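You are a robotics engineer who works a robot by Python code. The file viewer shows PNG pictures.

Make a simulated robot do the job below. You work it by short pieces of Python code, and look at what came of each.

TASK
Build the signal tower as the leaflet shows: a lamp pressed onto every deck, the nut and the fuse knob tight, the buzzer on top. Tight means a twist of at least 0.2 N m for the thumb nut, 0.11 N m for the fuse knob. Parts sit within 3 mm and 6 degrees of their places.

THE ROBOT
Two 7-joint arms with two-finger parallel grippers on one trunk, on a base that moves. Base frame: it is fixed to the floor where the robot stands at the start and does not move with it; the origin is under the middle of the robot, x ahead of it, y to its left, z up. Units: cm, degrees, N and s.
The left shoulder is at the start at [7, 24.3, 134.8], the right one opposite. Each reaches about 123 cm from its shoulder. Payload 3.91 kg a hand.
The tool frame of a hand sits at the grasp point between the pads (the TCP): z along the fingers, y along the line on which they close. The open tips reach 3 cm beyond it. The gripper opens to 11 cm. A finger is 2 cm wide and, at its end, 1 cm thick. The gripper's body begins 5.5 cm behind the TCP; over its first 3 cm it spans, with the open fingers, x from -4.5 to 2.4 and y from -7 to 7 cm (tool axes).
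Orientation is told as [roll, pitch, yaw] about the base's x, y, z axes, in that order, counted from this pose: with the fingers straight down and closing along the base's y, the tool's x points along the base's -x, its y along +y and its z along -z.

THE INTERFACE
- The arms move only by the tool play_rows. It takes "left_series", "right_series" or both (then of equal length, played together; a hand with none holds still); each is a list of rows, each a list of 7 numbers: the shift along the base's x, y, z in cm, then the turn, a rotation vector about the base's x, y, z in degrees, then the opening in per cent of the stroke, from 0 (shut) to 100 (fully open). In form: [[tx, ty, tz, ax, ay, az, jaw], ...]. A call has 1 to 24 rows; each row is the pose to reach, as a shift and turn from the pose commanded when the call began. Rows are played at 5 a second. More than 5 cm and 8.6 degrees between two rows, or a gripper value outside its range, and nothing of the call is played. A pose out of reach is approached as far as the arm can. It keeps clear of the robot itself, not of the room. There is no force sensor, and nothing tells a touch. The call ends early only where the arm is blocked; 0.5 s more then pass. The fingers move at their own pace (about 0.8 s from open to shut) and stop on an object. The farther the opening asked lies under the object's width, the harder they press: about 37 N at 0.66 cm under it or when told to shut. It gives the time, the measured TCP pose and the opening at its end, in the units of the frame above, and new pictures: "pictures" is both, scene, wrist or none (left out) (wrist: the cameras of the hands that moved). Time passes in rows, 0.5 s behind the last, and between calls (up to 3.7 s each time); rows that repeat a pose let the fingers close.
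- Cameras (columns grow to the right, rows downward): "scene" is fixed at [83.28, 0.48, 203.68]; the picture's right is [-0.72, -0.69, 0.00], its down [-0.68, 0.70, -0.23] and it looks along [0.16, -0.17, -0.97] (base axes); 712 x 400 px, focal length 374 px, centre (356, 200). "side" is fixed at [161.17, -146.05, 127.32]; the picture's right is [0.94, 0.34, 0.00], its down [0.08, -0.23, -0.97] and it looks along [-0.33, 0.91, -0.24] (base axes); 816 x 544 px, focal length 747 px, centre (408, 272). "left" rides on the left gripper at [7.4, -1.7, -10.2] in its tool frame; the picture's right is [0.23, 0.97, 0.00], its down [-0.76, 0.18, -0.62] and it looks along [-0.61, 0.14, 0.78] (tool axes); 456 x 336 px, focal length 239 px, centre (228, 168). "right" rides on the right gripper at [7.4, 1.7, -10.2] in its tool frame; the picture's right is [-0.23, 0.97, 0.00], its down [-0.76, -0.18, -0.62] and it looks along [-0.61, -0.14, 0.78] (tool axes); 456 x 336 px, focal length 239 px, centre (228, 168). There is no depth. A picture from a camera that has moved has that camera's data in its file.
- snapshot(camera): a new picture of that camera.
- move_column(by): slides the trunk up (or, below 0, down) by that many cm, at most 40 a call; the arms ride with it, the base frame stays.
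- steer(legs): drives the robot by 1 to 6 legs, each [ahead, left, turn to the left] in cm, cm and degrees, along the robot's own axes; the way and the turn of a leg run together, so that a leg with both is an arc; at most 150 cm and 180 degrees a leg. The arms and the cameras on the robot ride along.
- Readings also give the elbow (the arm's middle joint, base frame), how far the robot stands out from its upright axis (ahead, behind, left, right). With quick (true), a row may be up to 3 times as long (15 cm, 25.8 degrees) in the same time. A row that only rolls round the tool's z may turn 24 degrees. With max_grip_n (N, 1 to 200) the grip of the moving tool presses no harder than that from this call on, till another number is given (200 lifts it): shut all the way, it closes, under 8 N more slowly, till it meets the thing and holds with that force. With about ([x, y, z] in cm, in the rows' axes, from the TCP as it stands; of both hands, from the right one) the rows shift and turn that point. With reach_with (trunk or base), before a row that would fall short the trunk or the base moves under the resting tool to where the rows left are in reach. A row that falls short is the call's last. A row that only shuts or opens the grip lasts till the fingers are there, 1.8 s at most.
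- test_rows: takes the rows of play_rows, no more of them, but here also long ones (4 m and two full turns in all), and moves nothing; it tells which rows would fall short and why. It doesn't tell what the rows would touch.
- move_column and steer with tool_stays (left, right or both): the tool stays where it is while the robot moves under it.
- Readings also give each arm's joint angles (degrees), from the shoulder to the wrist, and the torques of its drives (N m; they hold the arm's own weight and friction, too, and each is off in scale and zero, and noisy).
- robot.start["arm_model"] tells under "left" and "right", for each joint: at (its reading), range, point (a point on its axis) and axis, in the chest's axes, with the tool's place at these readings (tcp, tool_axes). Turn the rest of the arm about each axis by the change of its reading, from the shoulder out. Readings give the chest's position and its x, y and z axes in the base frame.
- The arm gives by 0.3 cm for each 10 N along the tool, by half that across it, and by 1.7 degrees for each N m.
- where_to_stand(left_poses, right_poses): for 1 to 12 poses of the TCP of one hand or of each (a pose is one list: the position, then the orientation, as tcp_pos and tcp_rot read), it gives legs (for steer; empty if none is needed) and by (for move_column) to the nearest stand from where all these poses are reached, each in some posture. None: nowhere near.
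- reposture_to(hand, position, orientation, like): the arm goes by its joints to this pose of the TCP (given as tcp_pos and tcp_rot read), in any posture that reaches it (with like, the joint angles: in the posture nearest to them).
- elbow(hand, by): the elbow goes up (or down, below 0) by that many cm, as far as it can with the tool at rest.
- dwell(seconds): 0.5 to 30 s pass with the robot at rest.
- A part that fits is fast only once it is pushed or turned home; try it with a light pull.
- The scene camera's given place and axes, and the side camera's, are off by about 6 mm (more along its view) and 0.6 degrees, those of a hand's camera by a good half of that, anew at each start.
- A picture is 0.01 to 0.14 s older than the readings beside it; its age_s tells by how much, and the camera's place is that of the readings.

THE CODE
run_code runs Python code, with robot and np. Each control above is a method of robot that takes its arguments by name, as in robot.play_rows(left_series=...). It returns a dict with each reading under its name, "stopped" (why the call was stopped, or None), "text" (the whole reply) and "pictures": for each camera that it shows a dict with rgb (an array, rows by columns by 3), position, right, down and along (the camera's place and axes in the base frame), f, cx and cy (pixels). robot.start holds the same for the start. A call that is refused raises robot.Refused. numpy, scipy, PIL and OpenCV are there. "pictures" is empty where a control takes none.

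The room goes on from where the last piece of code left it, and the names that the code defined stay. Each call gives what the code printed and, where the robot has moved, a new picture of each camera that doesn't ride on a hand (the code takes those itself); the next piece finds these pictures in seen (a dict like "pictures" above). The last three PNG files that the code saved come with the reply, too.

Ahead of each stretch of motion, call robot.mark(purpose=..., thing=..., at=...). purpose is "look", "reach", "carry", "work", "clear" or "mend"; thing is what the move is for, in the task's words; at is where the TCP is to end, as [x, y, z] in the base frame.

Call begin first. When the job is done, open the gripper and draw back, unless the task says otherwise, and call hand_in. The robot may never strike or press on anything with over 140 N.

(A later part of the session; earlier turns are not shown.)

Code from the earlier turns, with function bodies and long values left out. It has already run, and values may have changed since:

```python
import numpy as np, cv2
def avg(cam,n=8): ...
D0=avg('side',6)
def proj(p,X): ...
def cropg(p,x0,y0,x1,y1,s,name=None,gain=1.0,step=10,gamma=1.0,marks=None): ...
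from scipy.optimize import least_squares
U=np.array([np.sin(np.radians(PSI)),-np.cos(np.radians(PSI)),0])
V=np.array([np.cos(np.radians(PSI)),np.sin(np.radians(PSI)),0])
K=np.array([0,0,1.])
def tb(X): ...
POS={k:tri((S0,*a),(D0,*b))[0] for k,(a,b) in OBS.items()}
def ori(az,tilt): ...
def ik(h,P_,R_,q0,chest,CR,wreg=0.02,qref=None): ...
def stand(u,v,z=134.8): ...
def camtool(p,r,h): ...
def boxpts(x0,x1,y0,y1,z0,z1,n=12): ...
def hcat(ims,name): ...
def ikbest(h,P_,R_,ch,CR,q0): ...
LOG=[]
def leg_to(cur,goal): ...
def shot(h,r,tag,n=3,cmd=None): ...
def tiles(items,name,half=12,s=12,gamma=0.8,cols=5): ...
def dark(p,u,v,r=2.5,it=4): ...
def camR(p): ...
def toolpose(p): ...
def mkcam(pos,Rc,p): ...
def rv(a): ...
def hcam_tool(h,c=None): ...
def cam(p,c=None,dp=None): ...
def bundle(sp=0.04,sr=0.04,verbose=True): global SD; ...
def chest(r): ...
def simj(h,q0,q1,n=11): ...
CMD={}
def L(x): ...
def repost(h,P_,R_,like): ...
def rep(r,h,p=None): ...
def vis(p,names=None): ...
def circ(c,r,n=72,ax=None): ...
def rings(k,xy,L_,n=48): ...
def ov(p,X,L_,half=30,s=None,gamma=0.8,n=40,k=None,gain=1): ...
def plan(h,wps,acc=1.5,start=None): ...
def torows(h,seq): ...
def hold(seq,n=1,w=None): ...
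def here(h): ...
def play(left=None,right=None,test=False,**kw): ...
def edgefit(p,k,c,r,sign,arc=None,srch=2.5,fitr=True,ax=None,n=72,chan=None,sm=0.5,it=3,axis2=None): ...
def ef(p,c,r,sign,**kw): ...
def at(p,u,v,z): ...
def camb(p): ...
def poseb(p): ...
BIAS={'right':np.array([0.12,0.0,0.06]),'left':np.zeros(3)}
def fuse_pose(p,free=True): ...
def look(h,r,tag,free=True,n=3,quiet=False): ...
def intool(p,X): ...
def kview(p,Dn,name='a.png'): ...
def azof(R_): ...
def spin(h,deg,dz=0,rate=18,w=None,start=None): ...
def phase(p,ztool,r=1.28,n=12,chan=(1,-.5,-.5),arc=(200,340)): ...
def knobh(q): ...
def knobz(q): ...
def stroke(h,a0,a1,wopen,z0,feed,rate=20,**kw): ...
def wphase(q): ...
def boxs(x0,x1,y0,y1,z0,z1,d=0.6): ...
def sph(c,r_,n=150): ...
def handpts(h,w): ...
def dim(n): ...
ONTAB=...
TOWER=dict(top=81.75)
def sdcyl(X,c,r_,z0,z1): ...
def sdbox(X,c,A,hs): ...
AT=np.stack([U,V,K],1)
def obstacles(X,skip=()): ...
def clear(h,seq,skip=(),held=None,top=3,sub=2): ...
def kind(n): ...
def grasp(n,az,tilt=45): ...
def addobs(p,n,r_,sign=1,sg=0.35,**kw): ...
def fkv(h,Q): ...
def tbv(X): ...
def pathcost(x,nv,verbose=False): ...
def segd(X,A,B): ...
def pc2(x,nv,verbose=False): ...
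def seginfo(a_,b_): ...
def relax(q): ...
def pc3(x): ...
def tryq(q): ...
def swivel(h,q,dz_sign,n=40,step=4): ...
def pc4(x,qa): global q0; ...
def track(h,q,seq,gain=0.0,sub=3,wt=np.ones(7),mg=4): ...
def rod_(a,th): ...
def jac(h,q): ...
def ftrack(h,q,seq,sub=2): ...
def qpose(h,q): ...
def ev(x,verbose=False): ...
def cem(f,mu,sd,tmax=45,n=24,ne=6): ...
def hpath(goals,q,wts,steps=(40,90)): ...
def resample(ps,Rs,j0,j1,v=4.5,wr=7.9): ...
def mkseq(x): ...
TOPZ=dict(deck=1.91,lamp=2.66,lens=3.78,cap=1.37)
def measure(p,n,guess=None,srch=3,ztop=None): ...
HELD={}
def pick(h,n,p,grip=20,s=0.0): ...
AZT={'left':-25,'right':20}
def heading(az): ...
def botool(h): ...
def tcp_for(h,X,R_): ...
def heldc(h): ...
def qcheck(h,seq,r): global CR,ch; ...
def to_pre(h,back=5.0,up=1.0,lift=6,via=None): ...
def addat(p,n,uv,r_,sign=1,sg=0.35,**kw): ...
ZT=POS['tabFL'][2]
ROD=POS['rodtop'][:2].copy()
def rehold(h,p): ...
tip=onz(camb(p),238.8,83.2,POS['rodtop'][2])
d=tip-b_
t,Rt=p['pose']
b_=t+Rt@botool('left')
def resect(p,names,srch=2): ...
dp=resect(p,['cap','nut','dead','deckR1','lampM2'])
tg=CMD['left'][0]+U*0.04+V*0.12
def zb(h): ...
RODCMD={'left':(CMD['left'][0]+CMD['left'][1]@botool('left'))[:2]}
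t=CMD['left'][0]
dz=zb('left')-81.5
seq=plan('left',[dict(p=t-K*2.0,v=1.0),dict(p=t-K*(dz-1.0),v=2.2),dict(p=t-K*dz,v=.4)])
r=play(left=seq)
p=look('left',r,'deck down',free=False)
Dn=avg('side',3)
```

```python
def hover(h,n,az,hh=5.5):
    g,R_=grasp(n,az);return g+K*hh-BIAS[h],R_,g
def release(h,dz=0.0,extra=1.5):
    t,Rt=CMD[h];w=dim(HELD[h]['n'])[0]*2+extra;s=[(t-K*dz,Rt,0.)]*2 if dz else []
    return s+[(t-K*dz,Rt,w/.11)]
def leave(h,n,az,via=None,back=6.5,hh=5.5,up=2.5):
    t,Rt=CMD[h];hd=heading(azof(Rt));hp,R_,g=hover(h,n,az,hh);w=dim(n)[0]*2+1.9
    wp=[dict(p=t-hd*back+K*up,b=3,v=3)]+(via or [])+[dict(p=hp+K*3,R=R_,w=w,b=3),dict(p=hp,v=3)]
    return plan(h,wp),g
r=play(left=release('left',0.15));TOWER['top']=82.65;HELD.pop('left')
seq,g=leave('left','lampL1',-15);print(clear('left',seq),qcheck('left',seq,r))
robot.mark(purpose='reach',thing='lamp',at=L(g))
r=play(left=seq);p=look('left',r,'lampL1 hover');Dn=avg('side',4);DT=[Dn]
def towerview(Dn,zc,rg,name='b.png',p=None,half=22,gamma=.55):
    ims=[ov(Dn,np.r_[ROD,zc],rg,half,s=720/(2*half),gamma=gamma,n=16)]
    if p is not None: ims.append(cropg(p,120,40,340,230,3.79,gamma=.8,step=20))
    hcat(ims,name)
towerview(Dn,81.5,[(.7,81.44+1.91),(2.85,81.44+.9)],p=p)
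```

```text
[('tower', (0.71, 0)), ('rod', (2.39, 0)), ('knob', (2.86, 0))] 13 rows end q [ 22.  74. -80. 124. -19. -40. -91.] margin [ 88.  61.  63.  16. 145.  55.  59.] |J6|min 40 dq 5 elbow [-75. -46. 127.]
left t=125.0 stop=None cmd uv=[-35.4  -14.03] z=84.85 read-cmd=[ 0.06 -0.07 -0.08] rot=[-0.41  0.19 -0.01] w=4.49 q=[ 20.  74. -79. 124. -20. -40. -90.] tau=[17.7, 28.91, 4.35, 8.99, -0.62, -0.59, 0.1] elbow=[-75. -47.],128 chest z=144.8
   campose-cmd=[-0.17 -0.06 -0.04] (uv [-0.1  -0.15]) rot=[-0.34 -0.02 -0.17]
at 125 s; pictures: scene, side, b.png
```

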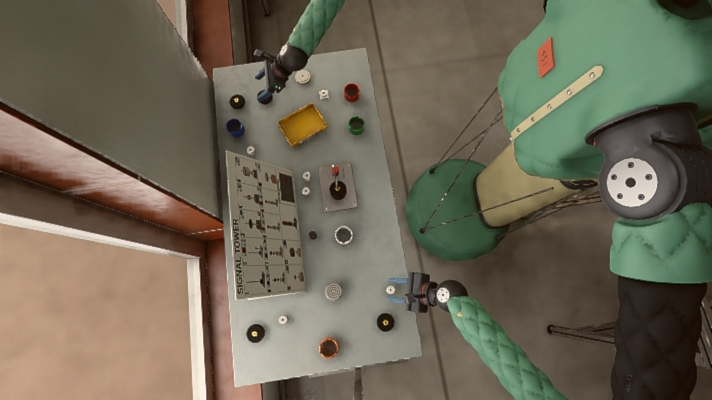

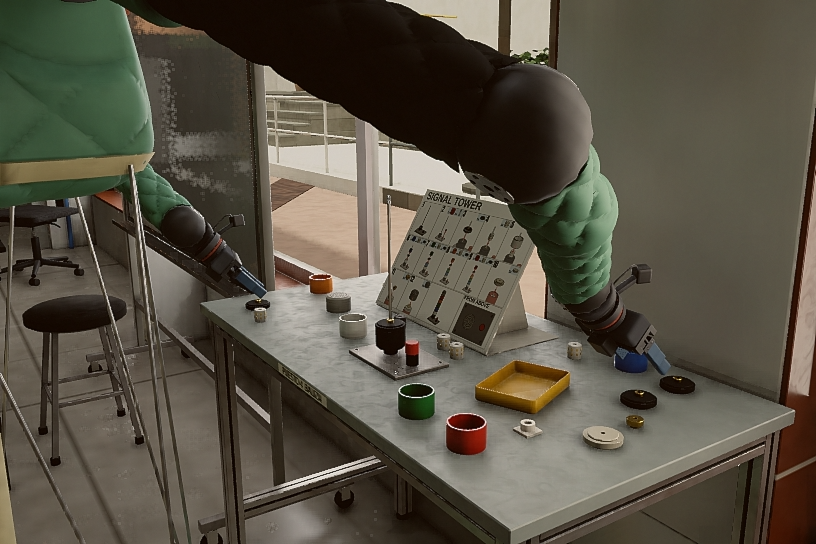

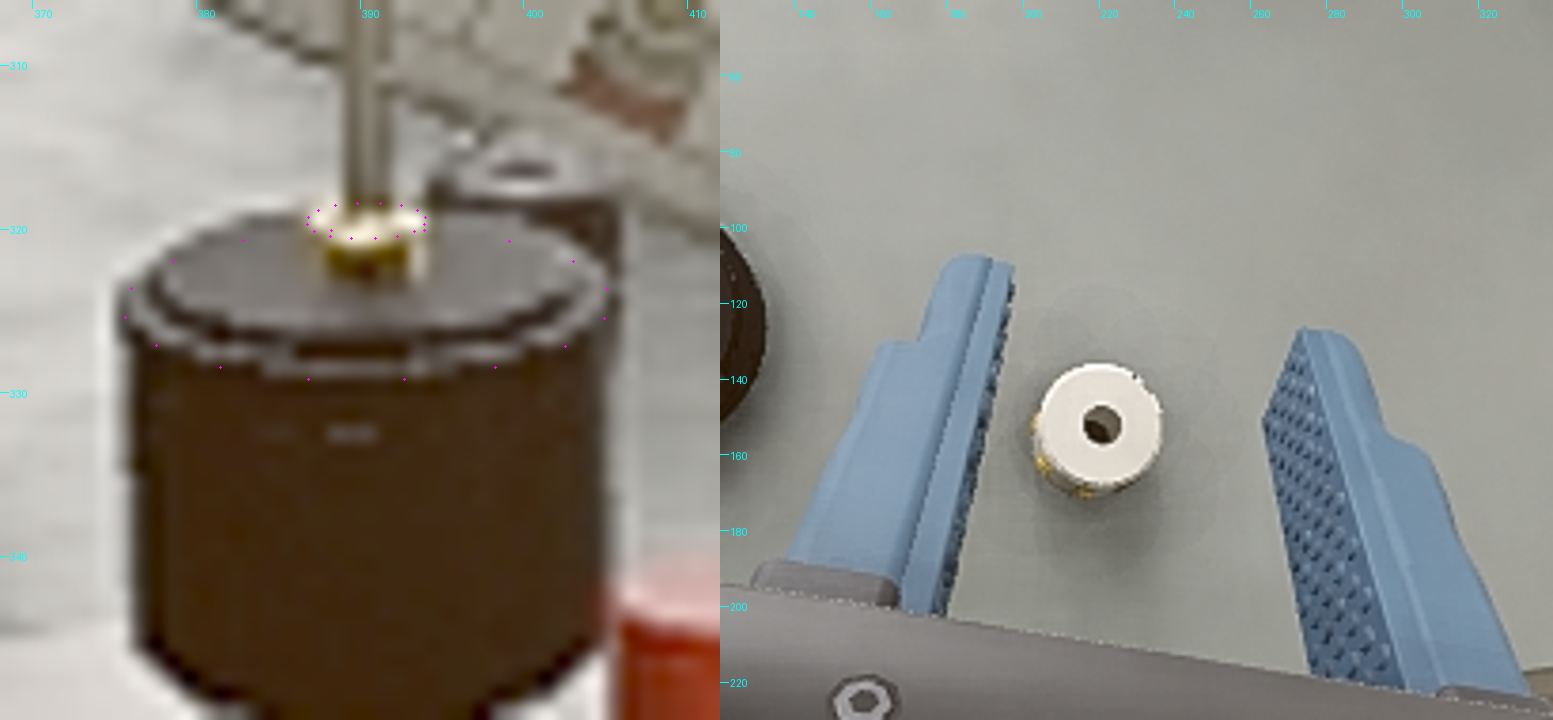

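```python
r,p,o=pick('left','lampL1',p,grip=30)
def to_over(h,up=0.45,lift=6,via=None,back=5):
    R_=ori(AZT[h],45);t,Rt=CMD[h];ov_=tcp_for(h,np.r_[RODCMD[h],POS['rodtop'][2]+up-BIAS[h][2]],R_);hd=heading(AZT[h])
    w=[dict(p=t+K*1.0,v=1.0),dict(p=t+K*(lift+2),b=5,v=3.5)]+(via or [])+[dict(p=ov_-hd*back+K*1.2,R=R_,b=3.5),dict(p=ov_+K*0.8,v=2.5,b=.6),dict(p=ov_,v=.6)]
    return plan(h,w)
def minrod(h,seq):
    c,rr,hh=heldc(h);best=99
    for (t0_,R0_,_),(t1_,R1_,_) in zip(seq[:-1],seq[1:]):
        for s in(0,.33,.66):
            b_=(t0_+R0_@c)*(1-s)+(t1_+R1_@c)*s;a=np.linalg.norm(b_[:2]-ROD)-rr-.3;z=b_[2]-POS['rodtop'][2]
            if a>-rr+.5: best=min(best,np.hypot(max(a,0),max(z,0)) if max(a,z)>0 else max(a,z))
    return round(best,2)
seq=to_over('left');print(clear('left',seq[3:],held=heldc('left'),skip=('rod',)),'rod',minrod('left',seq),qcheck('left',seq,r))
robot.mark(purpose='carry',thing='lamp',at=L(tcp_for('left',np.r_[ROD,82.64],ori(-25,45))))
r=play(left=seq)
def overcheck(h,r,names,name='b.png'):
    p=look(h,r,HELD[h]['n']+' over');o=rehold(h,p);Dn=avg('side',3);t,Rt=p['pose'];b_=t+Rt@botool(h)
    dp=resect(p,[n for n in names if n in ONTAB]);bb=b_+dp[:3];print('bottom by pose',tb(b_),'by landmarks',tb(bb),round(bb[2],2),'side px',proj(cam(D0),bb+K*.6),'rod',proj(cam(D0),POS['rodtop']))
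    n=HELD[h]['n'];k=camb(p) if False else cam(p,dp=dp)
    hcat([cropg(p,170,70,300,200,5.3,gamma=.7,step=10,marks=rings(k,ROD,[(.3,z) for z in(107,100,95,90,85)],8)),cropg(Dn,366,174,412,214,17,gamma=.8,step=5,marks=rings(cam(D0),bb,[(dim(n)[0],bb[2]+.3)],16))],name)
    return p,bb
p,bb=overcheck('left',r,['cap','nut','dead','deckR1','lampM2'])
```

```text
seen lampL1 [-35.09 -12.64] map [-35.05 -12.68] r 0.40 rms 0.11
[('deckL2', (4.34, 4)), ('buzzer', (14.07, 4)), ('white', (17.62, 2))]
left t=127.4 stop=None cmd uv=[-35.44 -13.96] z=79.35 read-cmd=[ 0.1  -0.05 -0.01] rot=[-0.29  0.03 -0.21] w=2.5 q=[ 18.  70. -79. 118. -25. -38. -88.] tau=[18.82, 29.23, 2.82, 9.53, -0.55, -0.81, 0.04] elbow=[-73. -46.],124 chest z=144.8
   campose-cmd=[-0.17  0.07 -0.03] (uv [-0.18 -0.04]) rot=[-0.16  0.06 -0.09]
in tool [ 0.44 -0.01  1.49] rel corner (fwd,left,up) [-0.05  0.02  2.09] uv [234.66 139.11] rms 0.13
[('table', (4.24, 0)), ('deckL2', (6.41, 0)), ('buzzer', (14.06, 0))] rod 1.34 17 rows end q [  49.   39.  -75.  132.   19.  -79. -119.] margin [ 85.  62.  68.   4. 141.  34.  53.] |J6|min 39 dq 5 elbow [-55. -20. 116.]
left t=131.9 stop=None cmd uv=[-0.52 -1.27] z=111.01 read-cmd=[-0.07 -0.01  0.02] rot=[-0.23 -0.01  0.39] w=2.5 q=[  49.   40.  -76.  134.   19.  -79. -118.] tau=[38.78, 5.72, 7.58, 8.76, -1.03, -0.44, 0.01] elbow=[-56. -20.],117 chest z=144.86
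   campose-cmd=[-0.17  0.03 -0.  ] (uv [-0.15 -0.08]) rot=[-0.26  0.01  0.23]
held uv now [234.64 139.05] at grip [234.66 139.11] rms 0.14 w 2.5
resect 4 [ 0.09  0.03  0.07  0.   -0.03  0.02] [-0.1 -0.1  0.1 -0.   0.   0.   0.1 -0.1]
bottom by pose [-0.02 -0.07] by landmarks [0.03 0.01] 107.7 side px [388.92 189.42] rod [388.86 195.4 ]
at 132 s; pictures: scene, side, b.png
```

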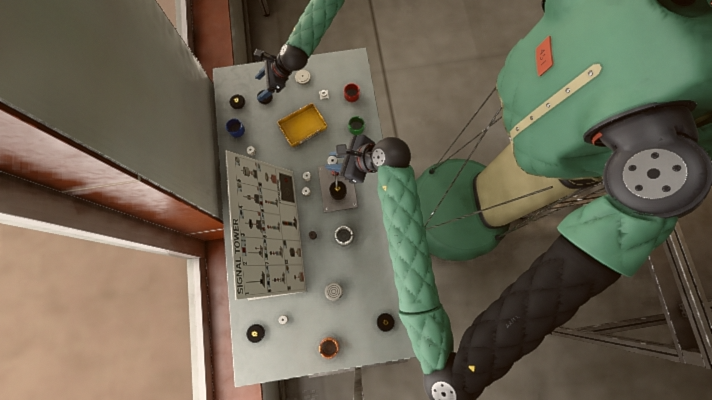

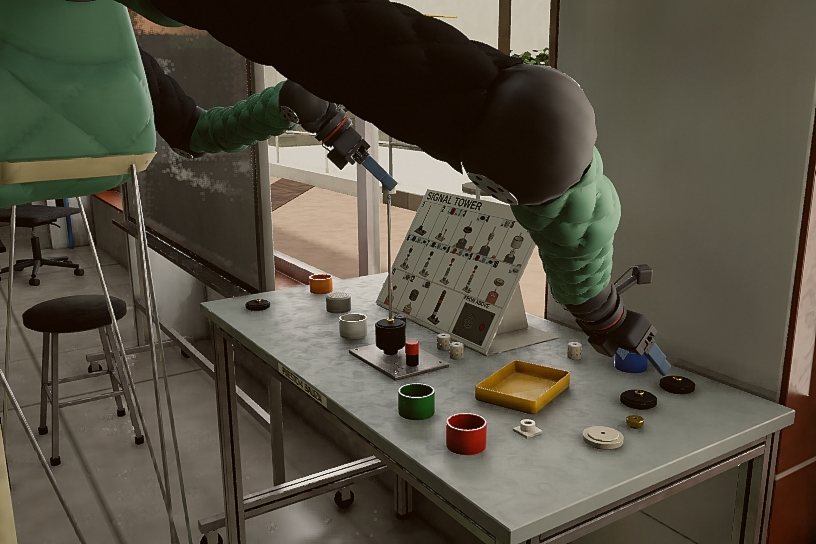

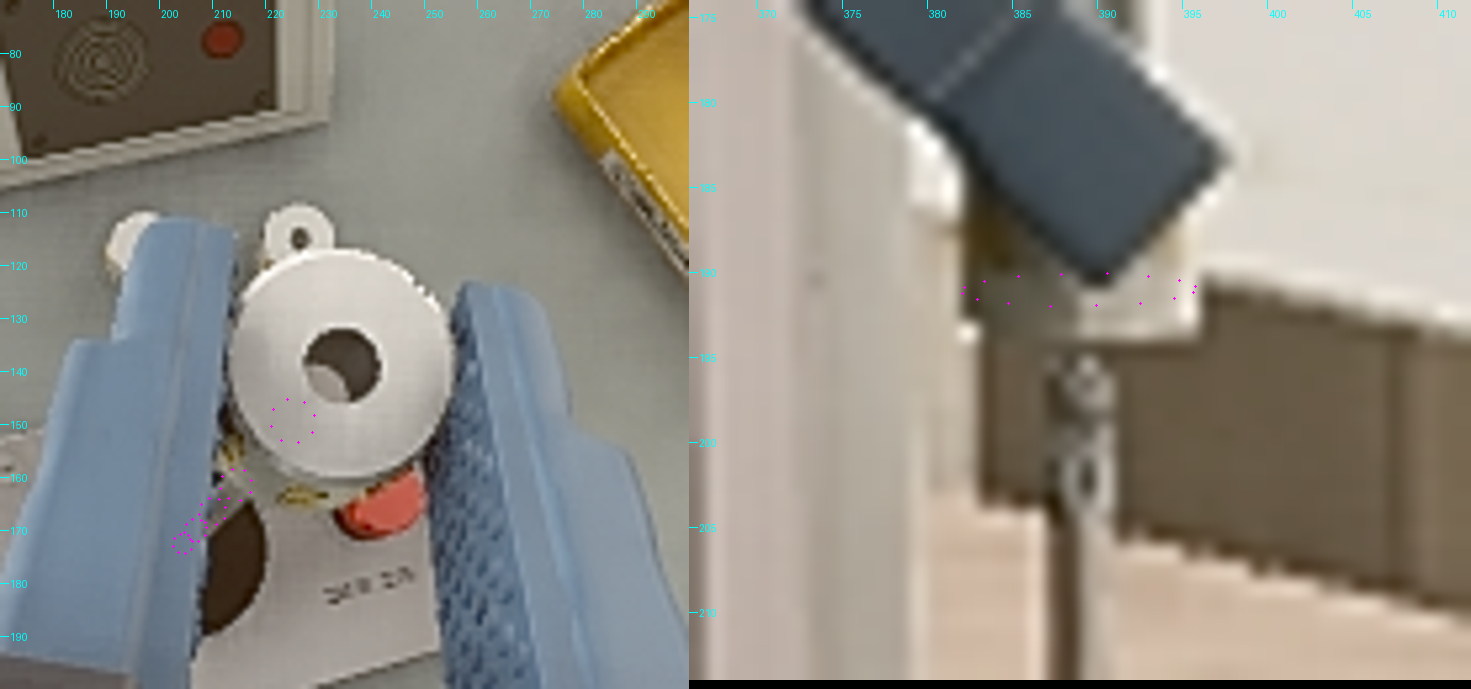

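```python
def slide(h,z,corr=(0,0),enter=2.0,v=2.4,slow=1.0):
    t=CMD[h][0]+U*corr[0]+V*corr[1];dz=zb(h)-z;w=[dict(p=t-K*0.15,v=.3)] if np.hypot(*corr)>0.03 else []
    w+=[dict(p=t-K*min(enter,dz*.5),v=.55)]
    if dz>enter+slow+1: w+=[dict(p=t-K*(dz-slow),v=v)]
    return plan(h,w+[dict(p=t-K*dz,v=.4)],acc=1.0)
seq=slide('left',82.64,slow=1.3);print(len(seq),clear('left',seq,held=heldc('left'),skip=('tower',)))
r=play(left=seq);p=look('left',r,'lamp down',free=False);Dn=avg('side',3)
def lampview(p,Dn,zs,name='b.png'):
    hcat([cropg(p,180,90,290,200,6.4,gamma=.7),ov(Dn,np.r_[ROD,zs+1],[(1.27,zs),(1.27,zs+2.66)],16,s=22,gamma=.6,n=12)],name)
o=rehold('left',p);t,Rt=p['pose'];print('lamp bottom',(t+Rt@botool('left'))[2]);lampview(p,Dn,82.64)
```

```text
18 [('rod', (0.94, 1)), ('knob', (4.74, 17)), ('plate', (6.01, 17))]
left t=135.7 stop=None cmd uv=[-0.52 -1.27] z=86.01 read-cmd=[-0.05  0.1   0.26] rot=[-0.17  0.02  0.06] w=2.5 q=[  36.   38.  -84.  115.   -1.  -60. -113.] tau=[29.84, 9.62, 2.65, 8.52, -0.4, -0.58, 0.04] elbow=[-54. -27.],109 chest z=144.89
   campose-cmd=[-0.18 -0.09  0.25] (uv [-0.09 -0.18]) rot=[-0.17  0.05  0.14]
held uv now [234.78 138.84] at grip [234.66 139.11] rms 0.24 w 2.5
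lamp bottom 82.85988045577704
at 136 s; pictures: scene, side, b.png
```

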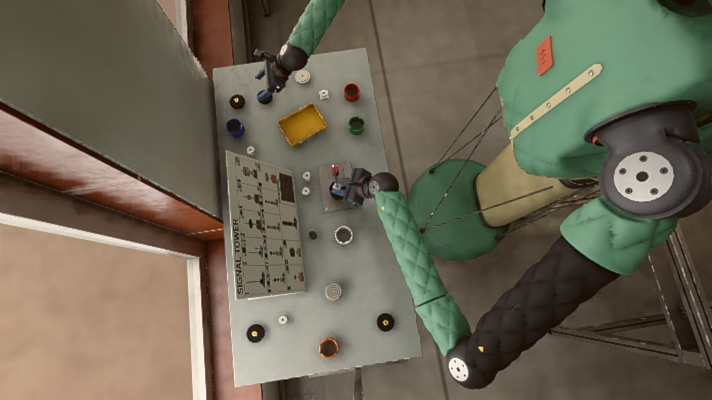

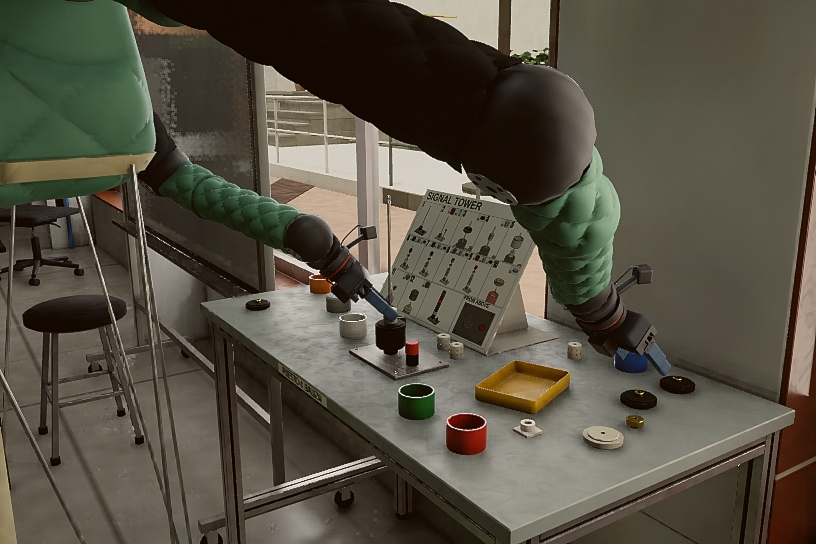

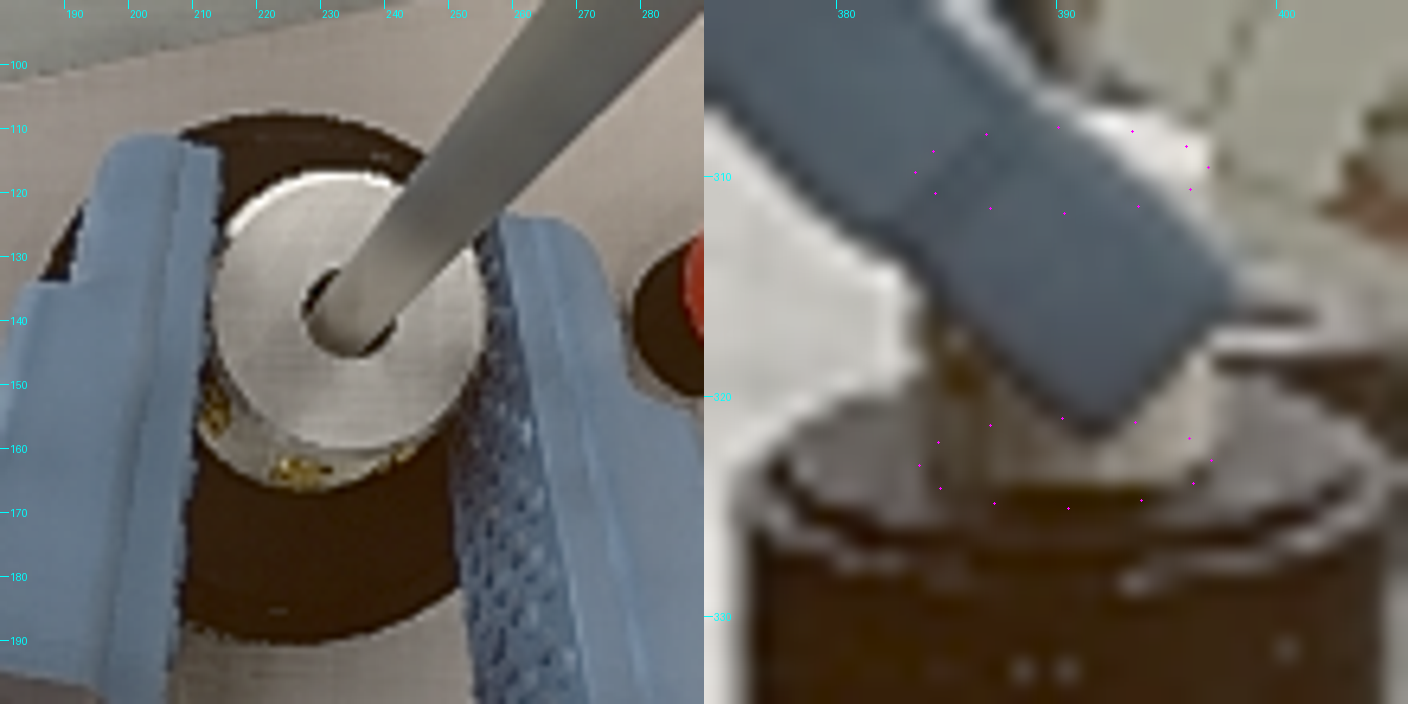

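```python
robot.mark(purpose='work',thing='lamp',at=L(CMD['left'][0]))
TSEAT=CMD['left'][0].copy();hd=heading(AZT['left'])
seq=hold(plan('left',[dict(p=TSEAT-K*0.45+hd*0.15,v=.2)]),1)
r=play(left=seq);p=look('left',r,'lamp press',free=False);Dn=avg('side',3)
o=rehold('left',p);t,Rt=p['pose'];print('lamp bottom',(t+Rt@botool('left'))[2]);lampview(p,Dn,82.64)
```

```text
left t=136.5 stop=None cmd uv=[-0.46 -1.13] z=85.56 read-cmd=[-0.18  0.02  0.71] rot=[-0.02 -0.12  0.23] w=2.5 q=[  36.   38.  -84.  115.   -1.  -60. -113.] tau=[24.46, 8.32, -1.72, 4.1, 1.1, -0.77, 0.15] elbow=[-54. -27.],109 chest z=144.88
   campose-cmd=[-0.25 -0.    0.7 ] (uv [-0.2  -0.16]) rot=[ 0.01 -0.08  0.2 ]
held uv now [234.78 138.76] at grip [234.66 139.11] rms 0.25 w 2.5
lamp bottom 82.8665065105192
at 137 s; pictures: scene, side, b.png
```

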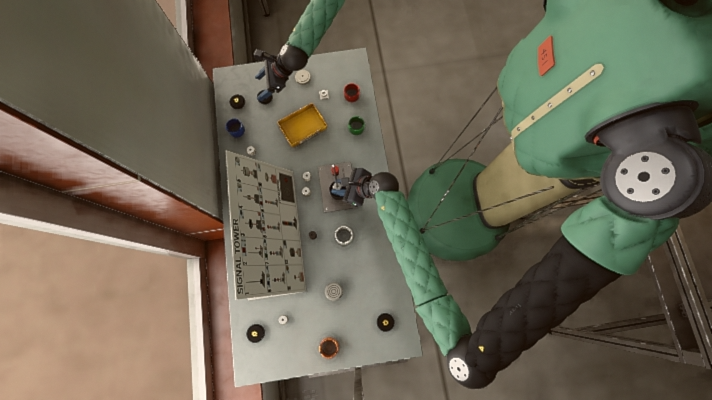

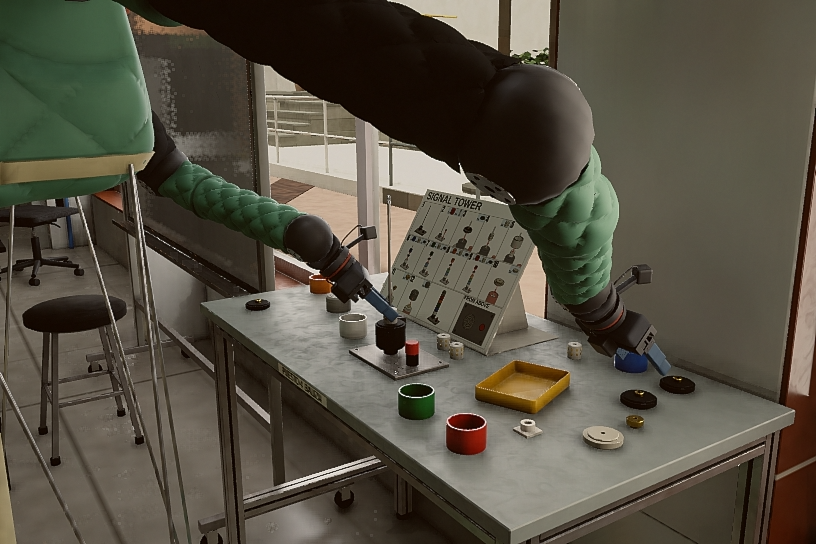

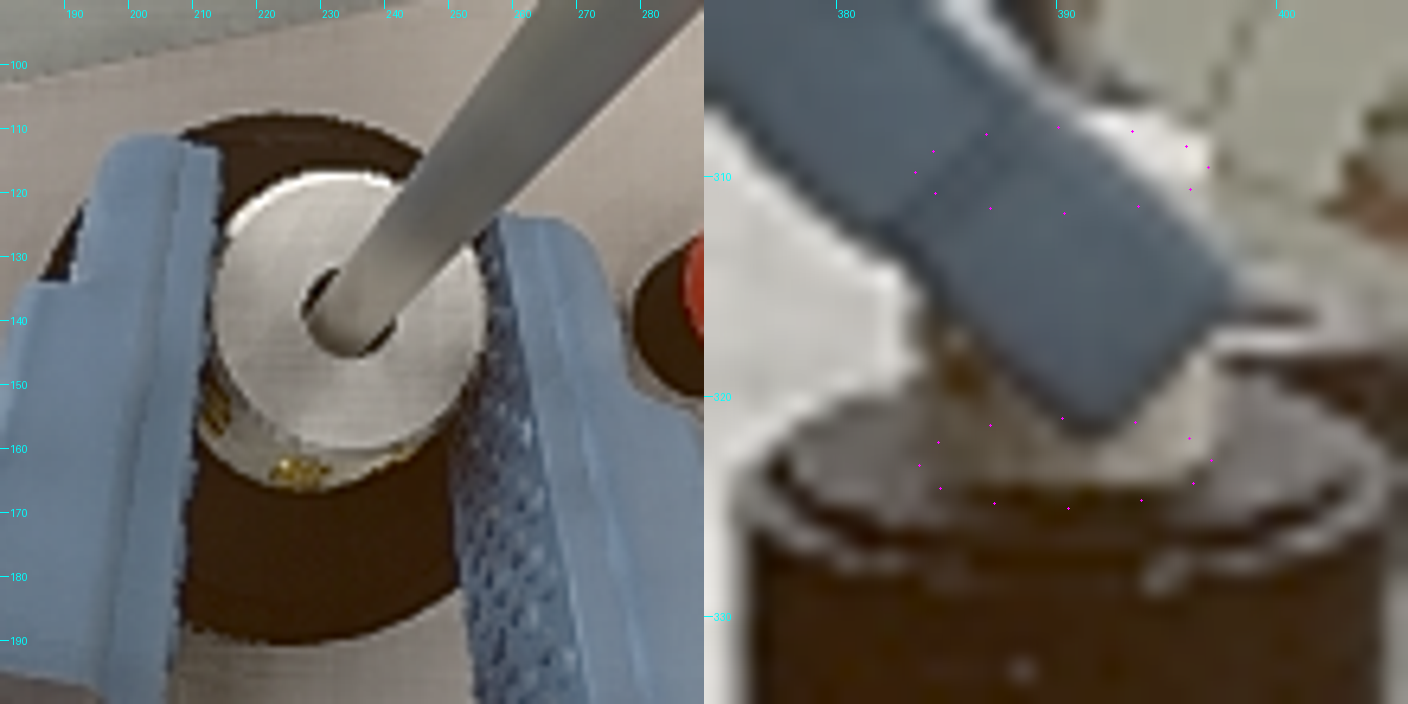

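```python
def jworld(h,r):
    ch_,CR_=chest(r);T,A,J=jac(h,np.array(r[h+'_joint angles']));return np.r_[CR_@J[:3]*57.3/100,CR_@J[3:]*2]
def force(h,r1,r0):
    J=jworld(h,r1);d=np.array(r1[h+'_joint torques'])-np.array(r0[h+'_joint torques']);w=1/np.array([1.2,1.2,1.2,1.0,.35,.35,.2])
    F=np.linalg.lstsq(-J[:3].T*w[:,None],d*w,rcond=None)[0];return AT.T@F,(d+J[:3].T@F).round(1)
L_=[x for x in LOG if 'left_joint torques' in x]
for x in L_[-12:]: print(x['time_s'],x['left_tcp_pos'],x['left_joint torques'])
rfree=[x for x in L_ if abs(x['time_s']-120.2)<.11][0];rdown=L_[-2]
print('force on the hand (u,v,z): vs deck down',force('left',r,rfree),'vs lamp down',force('left',r,rdown),'down vs deck',force('left',rdown,rfree))
print(jworld('left',r)[2])
```

```text
107.5 [83.96, -9.54, 86.22] [22.76, 24.4, 5.01, 10.15, -0.72, -0.7, 0.0]
110.5 [84.04, -9.55, 78.83] [23.92, 24.54, 3.47, 8.87, -0.71, -0.62, -0.08]
114.3 [105.79, -22.63, 111.37] [33.5, 7.86, 6.89, 9.25, -0.89, -0.53, -0.05]
115.6 [109.95, -20.63, 110.41] [36.97, 6.31, 8.27, 8.9, -0.72, -0.36, -0.11]
116.9 [110.08, -20.4, 109.4] [38.53, 7.68, 9.06, 9.27, -0.86, -0.59, -0.11]
120.2 [109.99, -20.53, 84.65] [30.23, 8.86, 3.83, 10.27, -0.35, -1.1, 0.06]
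121.4 [109.94, -20.49, 84.29] [33.94, 8.31, 6.12, 11.74, -0.91, -0.43, -0.05]
125.0 [74.78, -9.45, 84.77] [17.7, 28.91, 4.35, 8.99, -0.62, -0.59, 0.1]
127.4 [74.84, -9.34, 79.34] [18.82, 29.23, 2.82, 9.53, -0.55, -0.81, 0.04]
131.9 [110.11, -20.43, 111.03] [38.78, 5.72, 7.58, 8.76, -1.03, -0.44, 0.01]
135.7 [110.13, -20.32, 86.27] [29.84, 9.62, 2.65, 8.52, -0.4, -0.58, 0.04]
136.5 [110.13, -20.33, 86.27] [24.46, 8.32, -1.72, 4.1, 1.1, -0.77, 0.15]
force on the hand (u,v,z): vs deck down (array([-6.  , -3.82, 16.1 ]), array([ 0.4,  0.6, -0.2, -0. ,  0.1,  0.2,  0.1])) vs lamp down (array([-4.14, -1.43, 12.47]), array([ 0.3, -0.6,  0.5,  0. ,  0.3, -0.2,  0.1])) down vs deck (array([-1.86, -2.39,  3.62]), array([ 0.1,  1.2, -0.7, -0. , -0.2,  0.4, -0. ]))
[ 0.52 -0.19  0.43  0.43 -0.11  0.05 -0.  ]
at 137 s; pictures: none, as the robot has not moved
```

```python
rfree=[x for x in L_ if abs(x['time_s']-121.4)<.11][0]
seq=hold(plan('left',[dict(p=TSEAT-K*0.95+hd*0.2,v=.2)]),1)
r=play(left=seq);p=look('left',r,'lamp press',free=False);Dn=avg('side',3)
o=rehold('left',p);t,Rt=p['pose'];print('lamp bottom',(t+Rt@botool('left'))[2],force('left',r,rfree));lampview(p,Dn,82.64)
```

```text
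left t=137.4 stop=None cmd uv=[-0.44 -1.08] z=85.06 read-cmd=[-0.24 -0.01  1.18] rot=[ 0.22 -0.56  0.33] w=2.5 q=[  36.   38.  -84.  115.   -2.  -59. -113.] tau=[19.93, 9.3, -4.48, -1.53, 2.12, -1.01, 0.13] elbow=[-54. -27.],109 chest z=144.94
   campose-cmd=[-0.29 -0.09  1.21] (uv [-0.18 -0.25]) rot=[ 0.29 -0.47  0.3 ]
held uv now [234.81 138.65] at grip [234.66 139.11] rms 0.29 w 2.5
lamp bottom 82.86579750154614 (array([-7.34, -5.67, 32.31]), array([-0.4, -0.2,  0.8,  0. ,  0.1, -0. ,  0.2]))
at 137 s; pictures: scene, side, b.png
```

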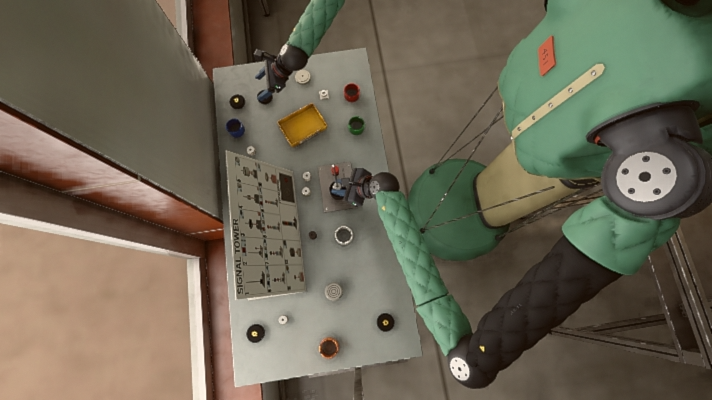

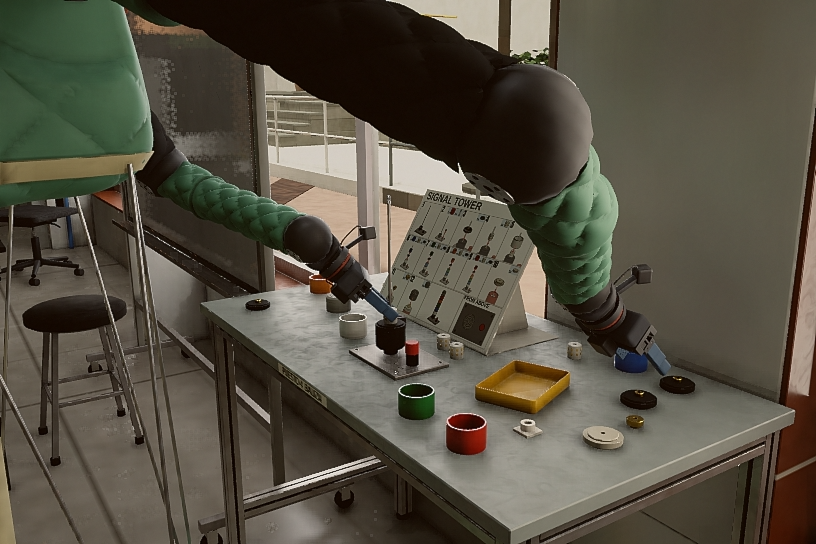

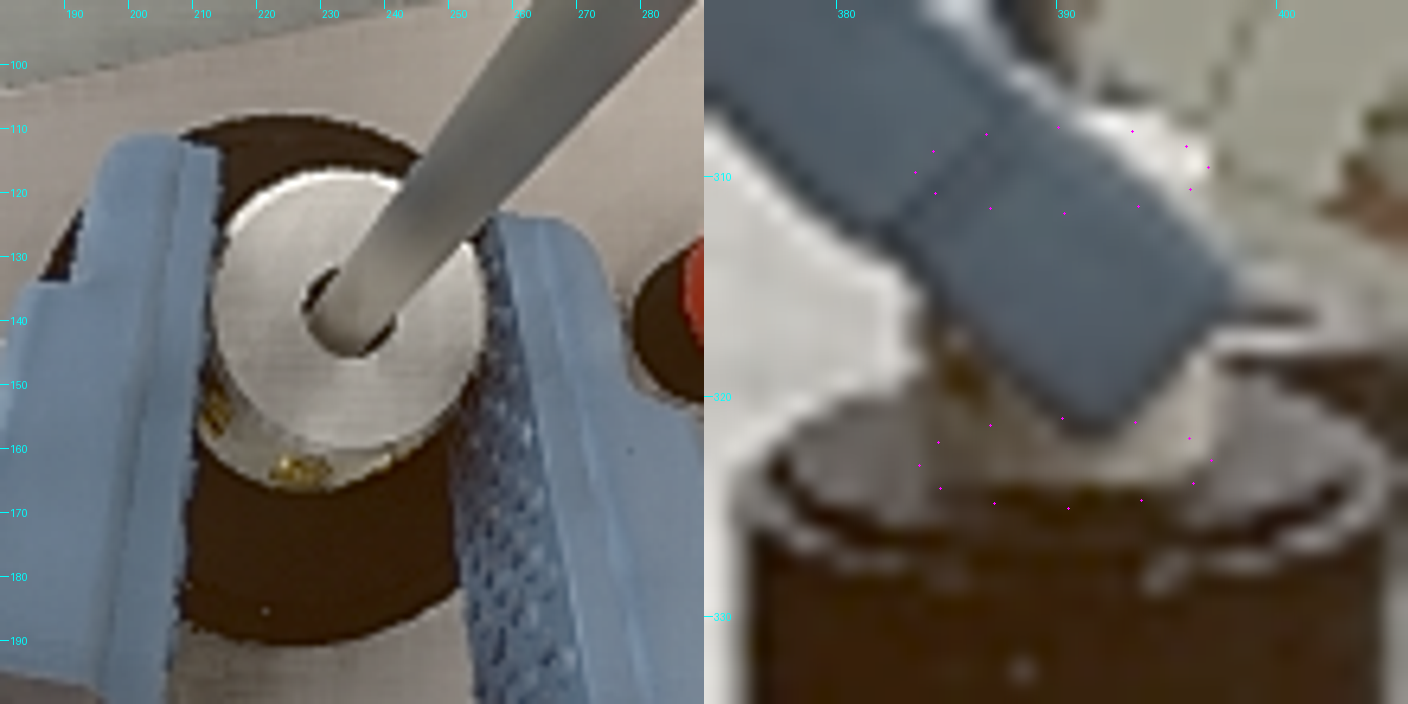

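```python
seq=plan('left',[dict(p=TSEAT+K*0.8,v=.5)])
r=play(left=seq);p=look('left',r,'lamp pull',free=False);Dn=avg('side',3)
o=rehold('left',p);t,Rt=p['pose'];print('lamp bottom',(t+Rt@botool('left'))[2],force('left',r,rfree));lampview(p,Dn,82.64)
```

```text
left t=138.7 stop=None cmd uv=[-0.52 -1.27] z=86.81 read-cmd=[-0.18 -0.14  0.1 ] rot=[-0.3  -0.04  0.22] w=2.5 q=[  36.   38.  -84.  116.   -1.  -60. -113.] tau=[35.24, 7.01, 6.22, 12.13, -0.82, -0.42, 0.12] elbow=[-54. -27.],109 chest z=144.76
   campose-cmd=[-0.13 -0.01 -0.11] (uv [-0.09 -0.09]) rot=[-0.17  0.04  0.15]
held uv now [234.76 138.65] at grip [234.66 139.11] rms 0.33 w 2.5
lamp bottom 83.40045258259968 (array([-1.07, -0.53, -0.47]), array([ 0.8, -0.5, -0.3,  0. ,  0.2, -0.2,  0.2]))
at 139 s; pictures: scene, side, b.png
```

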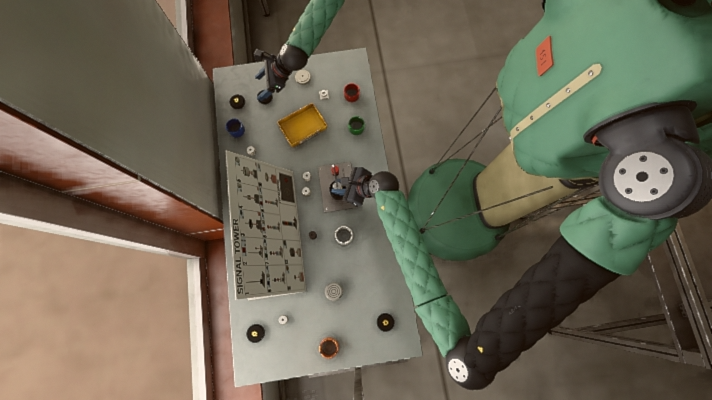

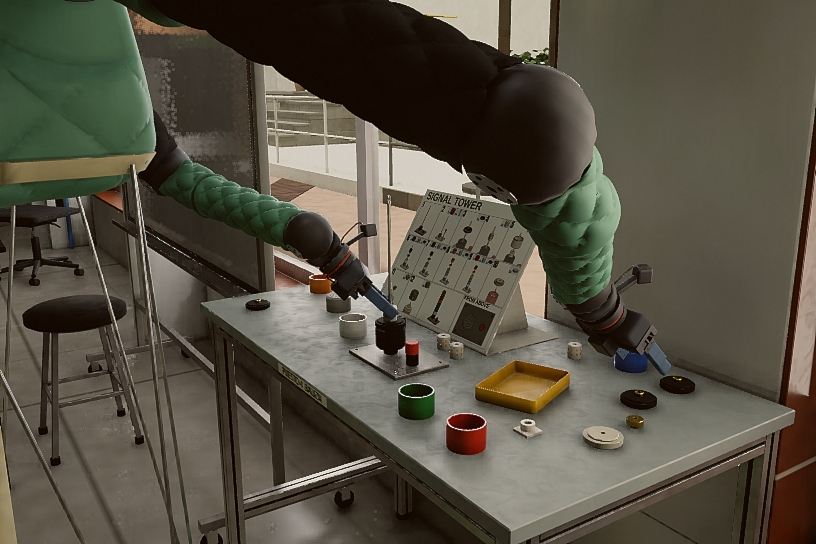

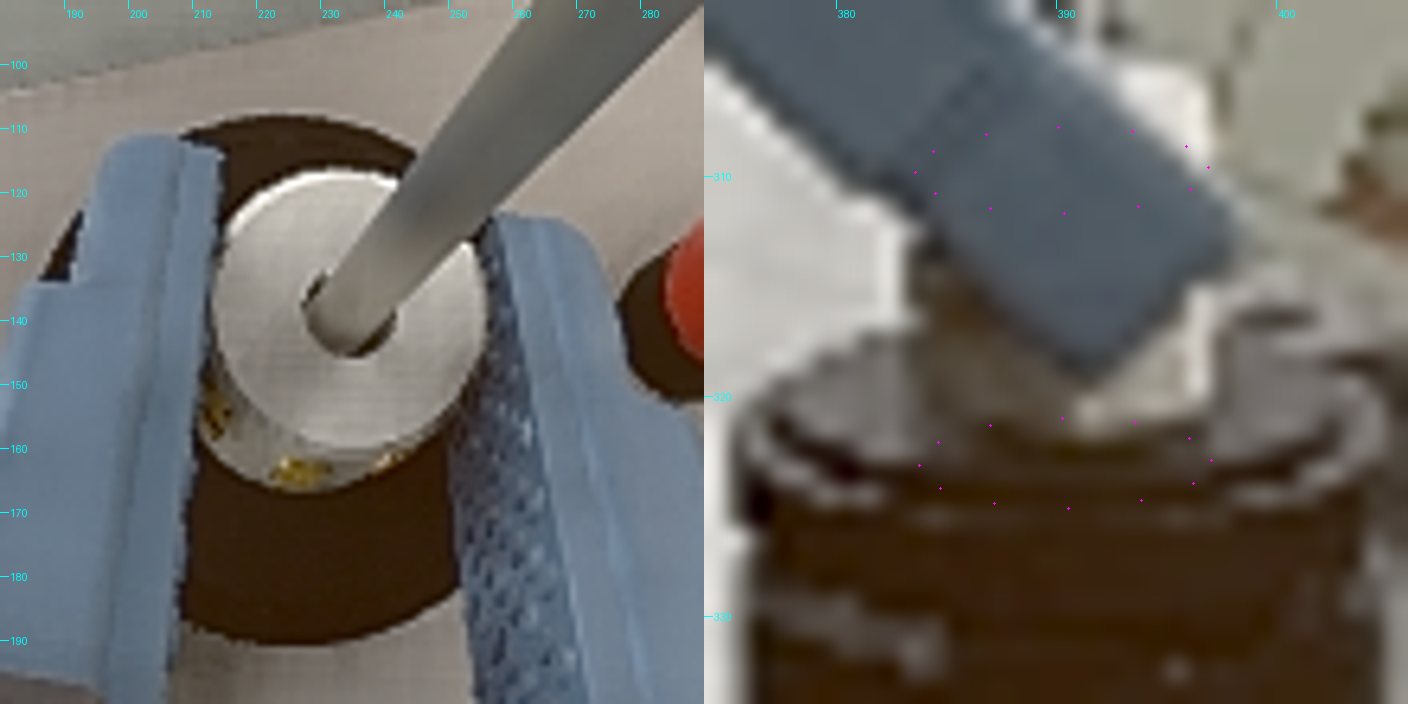

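```python
seq=plan('left',[dict(p=TSEAT+K*0.05,v=.35)]);seq=hold(seq,1);seq=hold(seq,1,w=4.2)
r=play(left=seq);HELD.pop('left');TOWER['top']=82.7
seq,g=leave('left','white',-20,back=5,up=2.5);print(clear('left',seq),qcheck('left',seq,r))
robot.mark(purpose='reach',thing='white lens',at=L(g))
r=play(left=seq);p=look('left',r,'white hover');Dn=avg('side',4);DT.append(Dn)
towerview(Dn,82.5,[(1.27,82.86),(1.27,82.86+2.66),(2.85,81.44+.9)],p=p)
```

```text
[('tower', (0.75, 0)), ('rod', (1.72, 0)), ('white', (2.68, 7))] 8 rows end q [  34.   51.  -82.  116.   -2.  -51. -109.] margin [100.  61.  63.  23. 162.  54.  59.] |J6|min 51 dq 4 elbow [-64. -33. 115.]
left t=142.5 stop=None cmd uv=[-15.75  -1.23] z=85.05 read-cmd=[-0.04  0.03 -0.02] rot=[-0.28  0.18 -0.14] w=7.5 q=[  34.   52.  -82.  117.   -2.  -51. -109.] tau=[30.39, 15.5, 6.5, 10.08, -0.79, -0.46, -0.06] elbow=[-64. -33.],115 chest z=144.89
   campose-cmd=[-0.16  0.21  0.03] (uv [-0.25  0.07]) rot=[-0.22  0.21 -0.08]
at 143 s; pictures: scene, side, b.png
```

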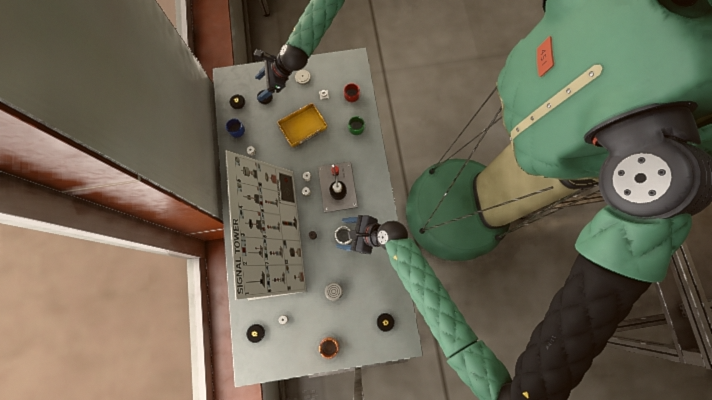

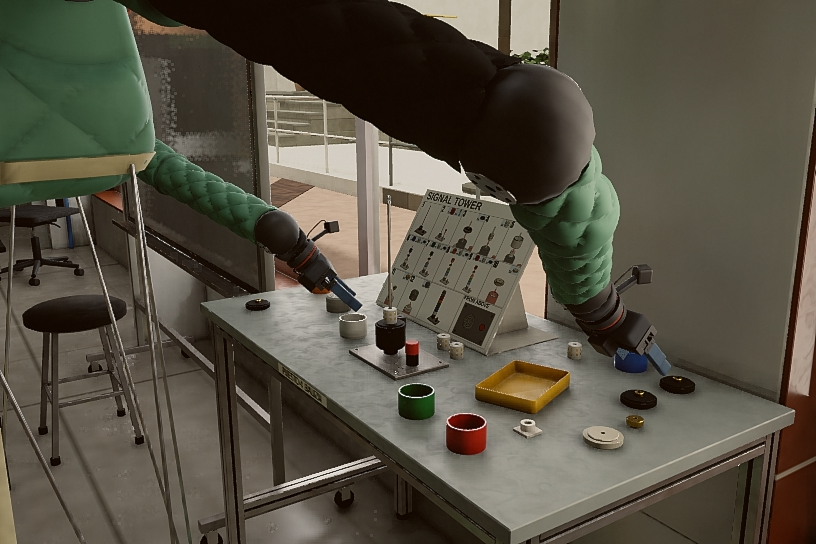

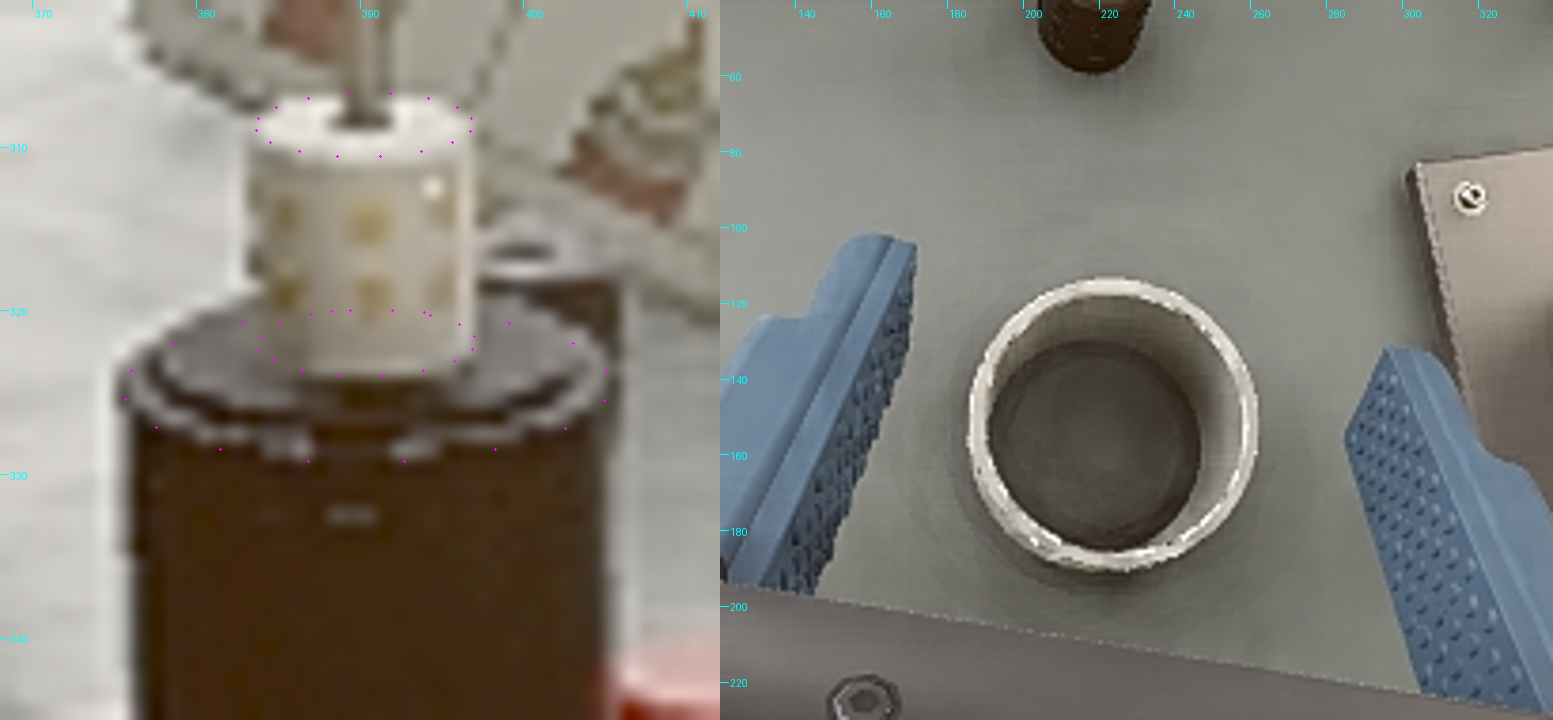

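```python
c=np.r_[POS['white'][:2],ZT+3.78]
oo=ef(p,c,2.85,-1,n=120);oi=ef(p,c,2.53,1,n=120)
RO,RI=oo['r'],oi['r']
CH={'red':[1,-1,0],'orange':[1,0,-1],'green':[-.5,1,-.5],'blue':[-1,0,1],'white':None}
_measure0=measure
def measure(p,n,guess=None,srch=3,ztop=None):
    if kind(n)!='lens': return _measure0(p,n,guess,srch)
    c=np.r_[POS[n][:2],ZT+TOPZ['lens']] if guess is None else guess;k=cam(p)
    arc=([(330,140)] if p['h']=='left' else [(40,210)]) if p['w']>6.2 else [(25,135)] if p['h']=='left' else [(45,155)]
    return edgefit(p,k,c,RO,-1,arc=arc,chan=CH[n],srch=srch,fitr=False,n=144)
o=measure(p,'white');print(tb(o['c']),o['rms'])
r,p,o=pick('left','white',p,grip=20)
im1=ov(p,o['c'],[(RO,o['c'][2]),(RI,o['c'][2])],75,n=36,s=4.8,gamma=.9)
seq=to_over('left',up=1.0);print(clear('left',seq[3:],held=heldc('left'),skip=('rod',)),'rod',minrod('left',seq),qcheck('left',seq,r))
robot.mark(purpose='carry',thing='white lens',at=L(tcp_for('left',np.r_[ROD,82.35],ori(-25,45))))
r=play(left=seq);p=look('left',r,'white over');o=rehold('left',p);t,Rt=p['pose'];b_=t+Rt@botool('left');print(tb(b_),b_[2])
hcat([im1,ov(p,o['c'],[(RO,o['c'][2]),(RI,b_[2]),(.2,107.19)],75,n=36,s=4.8,gamma=.9)],'a.png')
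```

```text
fit uv [224.95 151.2 ] tb [-15.25   0.09] z 79.73 r 2.903 rms 0.34 n 113
  fit uv [224.92 151.18] tb [-15.25   0.09] z 79.73 r 2.589 rms 0.44 n 119
[-15.25   0.09] 0.15109392207226346
seen white [-15.25   0.09] map [-15.29   0.08] r 2.90 rms 0.15
[('plate', (4.81, 4)), ('tower', (7.53, 0)), ('dead', (7.83, 4))]
left t=145.1 stop=None cmd uv=[-15.65  -1.25] z=79.55 read-cmd=[ 0.05  0.07 -0.06] rot=[-0.05  0.21  0.07] w=5.71 q=[  31.   49.  -82.  112.   -7.  -48. -107.] tau=[30.38, 17.62, 6.4, 10.15, -0.65, -0.44, 0.05] elbow=[-62. -34.],112 chest z=144.89
   campose-cmd=[-0.21  0.04  0.02] (uv [-0.19 -0.1 ]) rot=[-0.09  0.29 -0.04]
in tool [ 1.1  -0.03  0.84] rel corner (fwd,left,up) [-0.03  0.03  3.01] uv [237.67 135.08] rms 0.16
[('table', (4.36, 0)), ('dead', (6.8, 0)), ('plate', (7.05, 0))] rod 1.66 14 rows end q [  51.   39.  -77.  133.   20.  -79. -117.] margin [ 98.  62.  65.   6. 143.  34.  55.] |J6|min 48 dq 5 elbow [-55. -19. 118.]
left t=148.3 stop=None cmd uv=[-0.53 -1.29] z=111.76 read-cmd=[ 0.07  0.16 -0.06] rot=[-0.17  0.02  0.16] w=5.71 q=[  51.   40.  -76.  135.   20.  -80. -117.] tau=[37.19, 7.32, 8.6, 7.64, -0.79, -0.38, 0.07] elbow=[-56. -19.],118 chest z=144.73
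   campose-cmd=[-0.2   0.06  0.06] (uv [-0.2  -0.08]) rot=[-0.12  0.11  0.07]
held uv now [237.8  134.96] at grip [237.67 135.08] rms 0.15 w 5.71
[-0.03 -0.01] 108.17578210942474
at 148 s; pictures: scene, side, a.png
```

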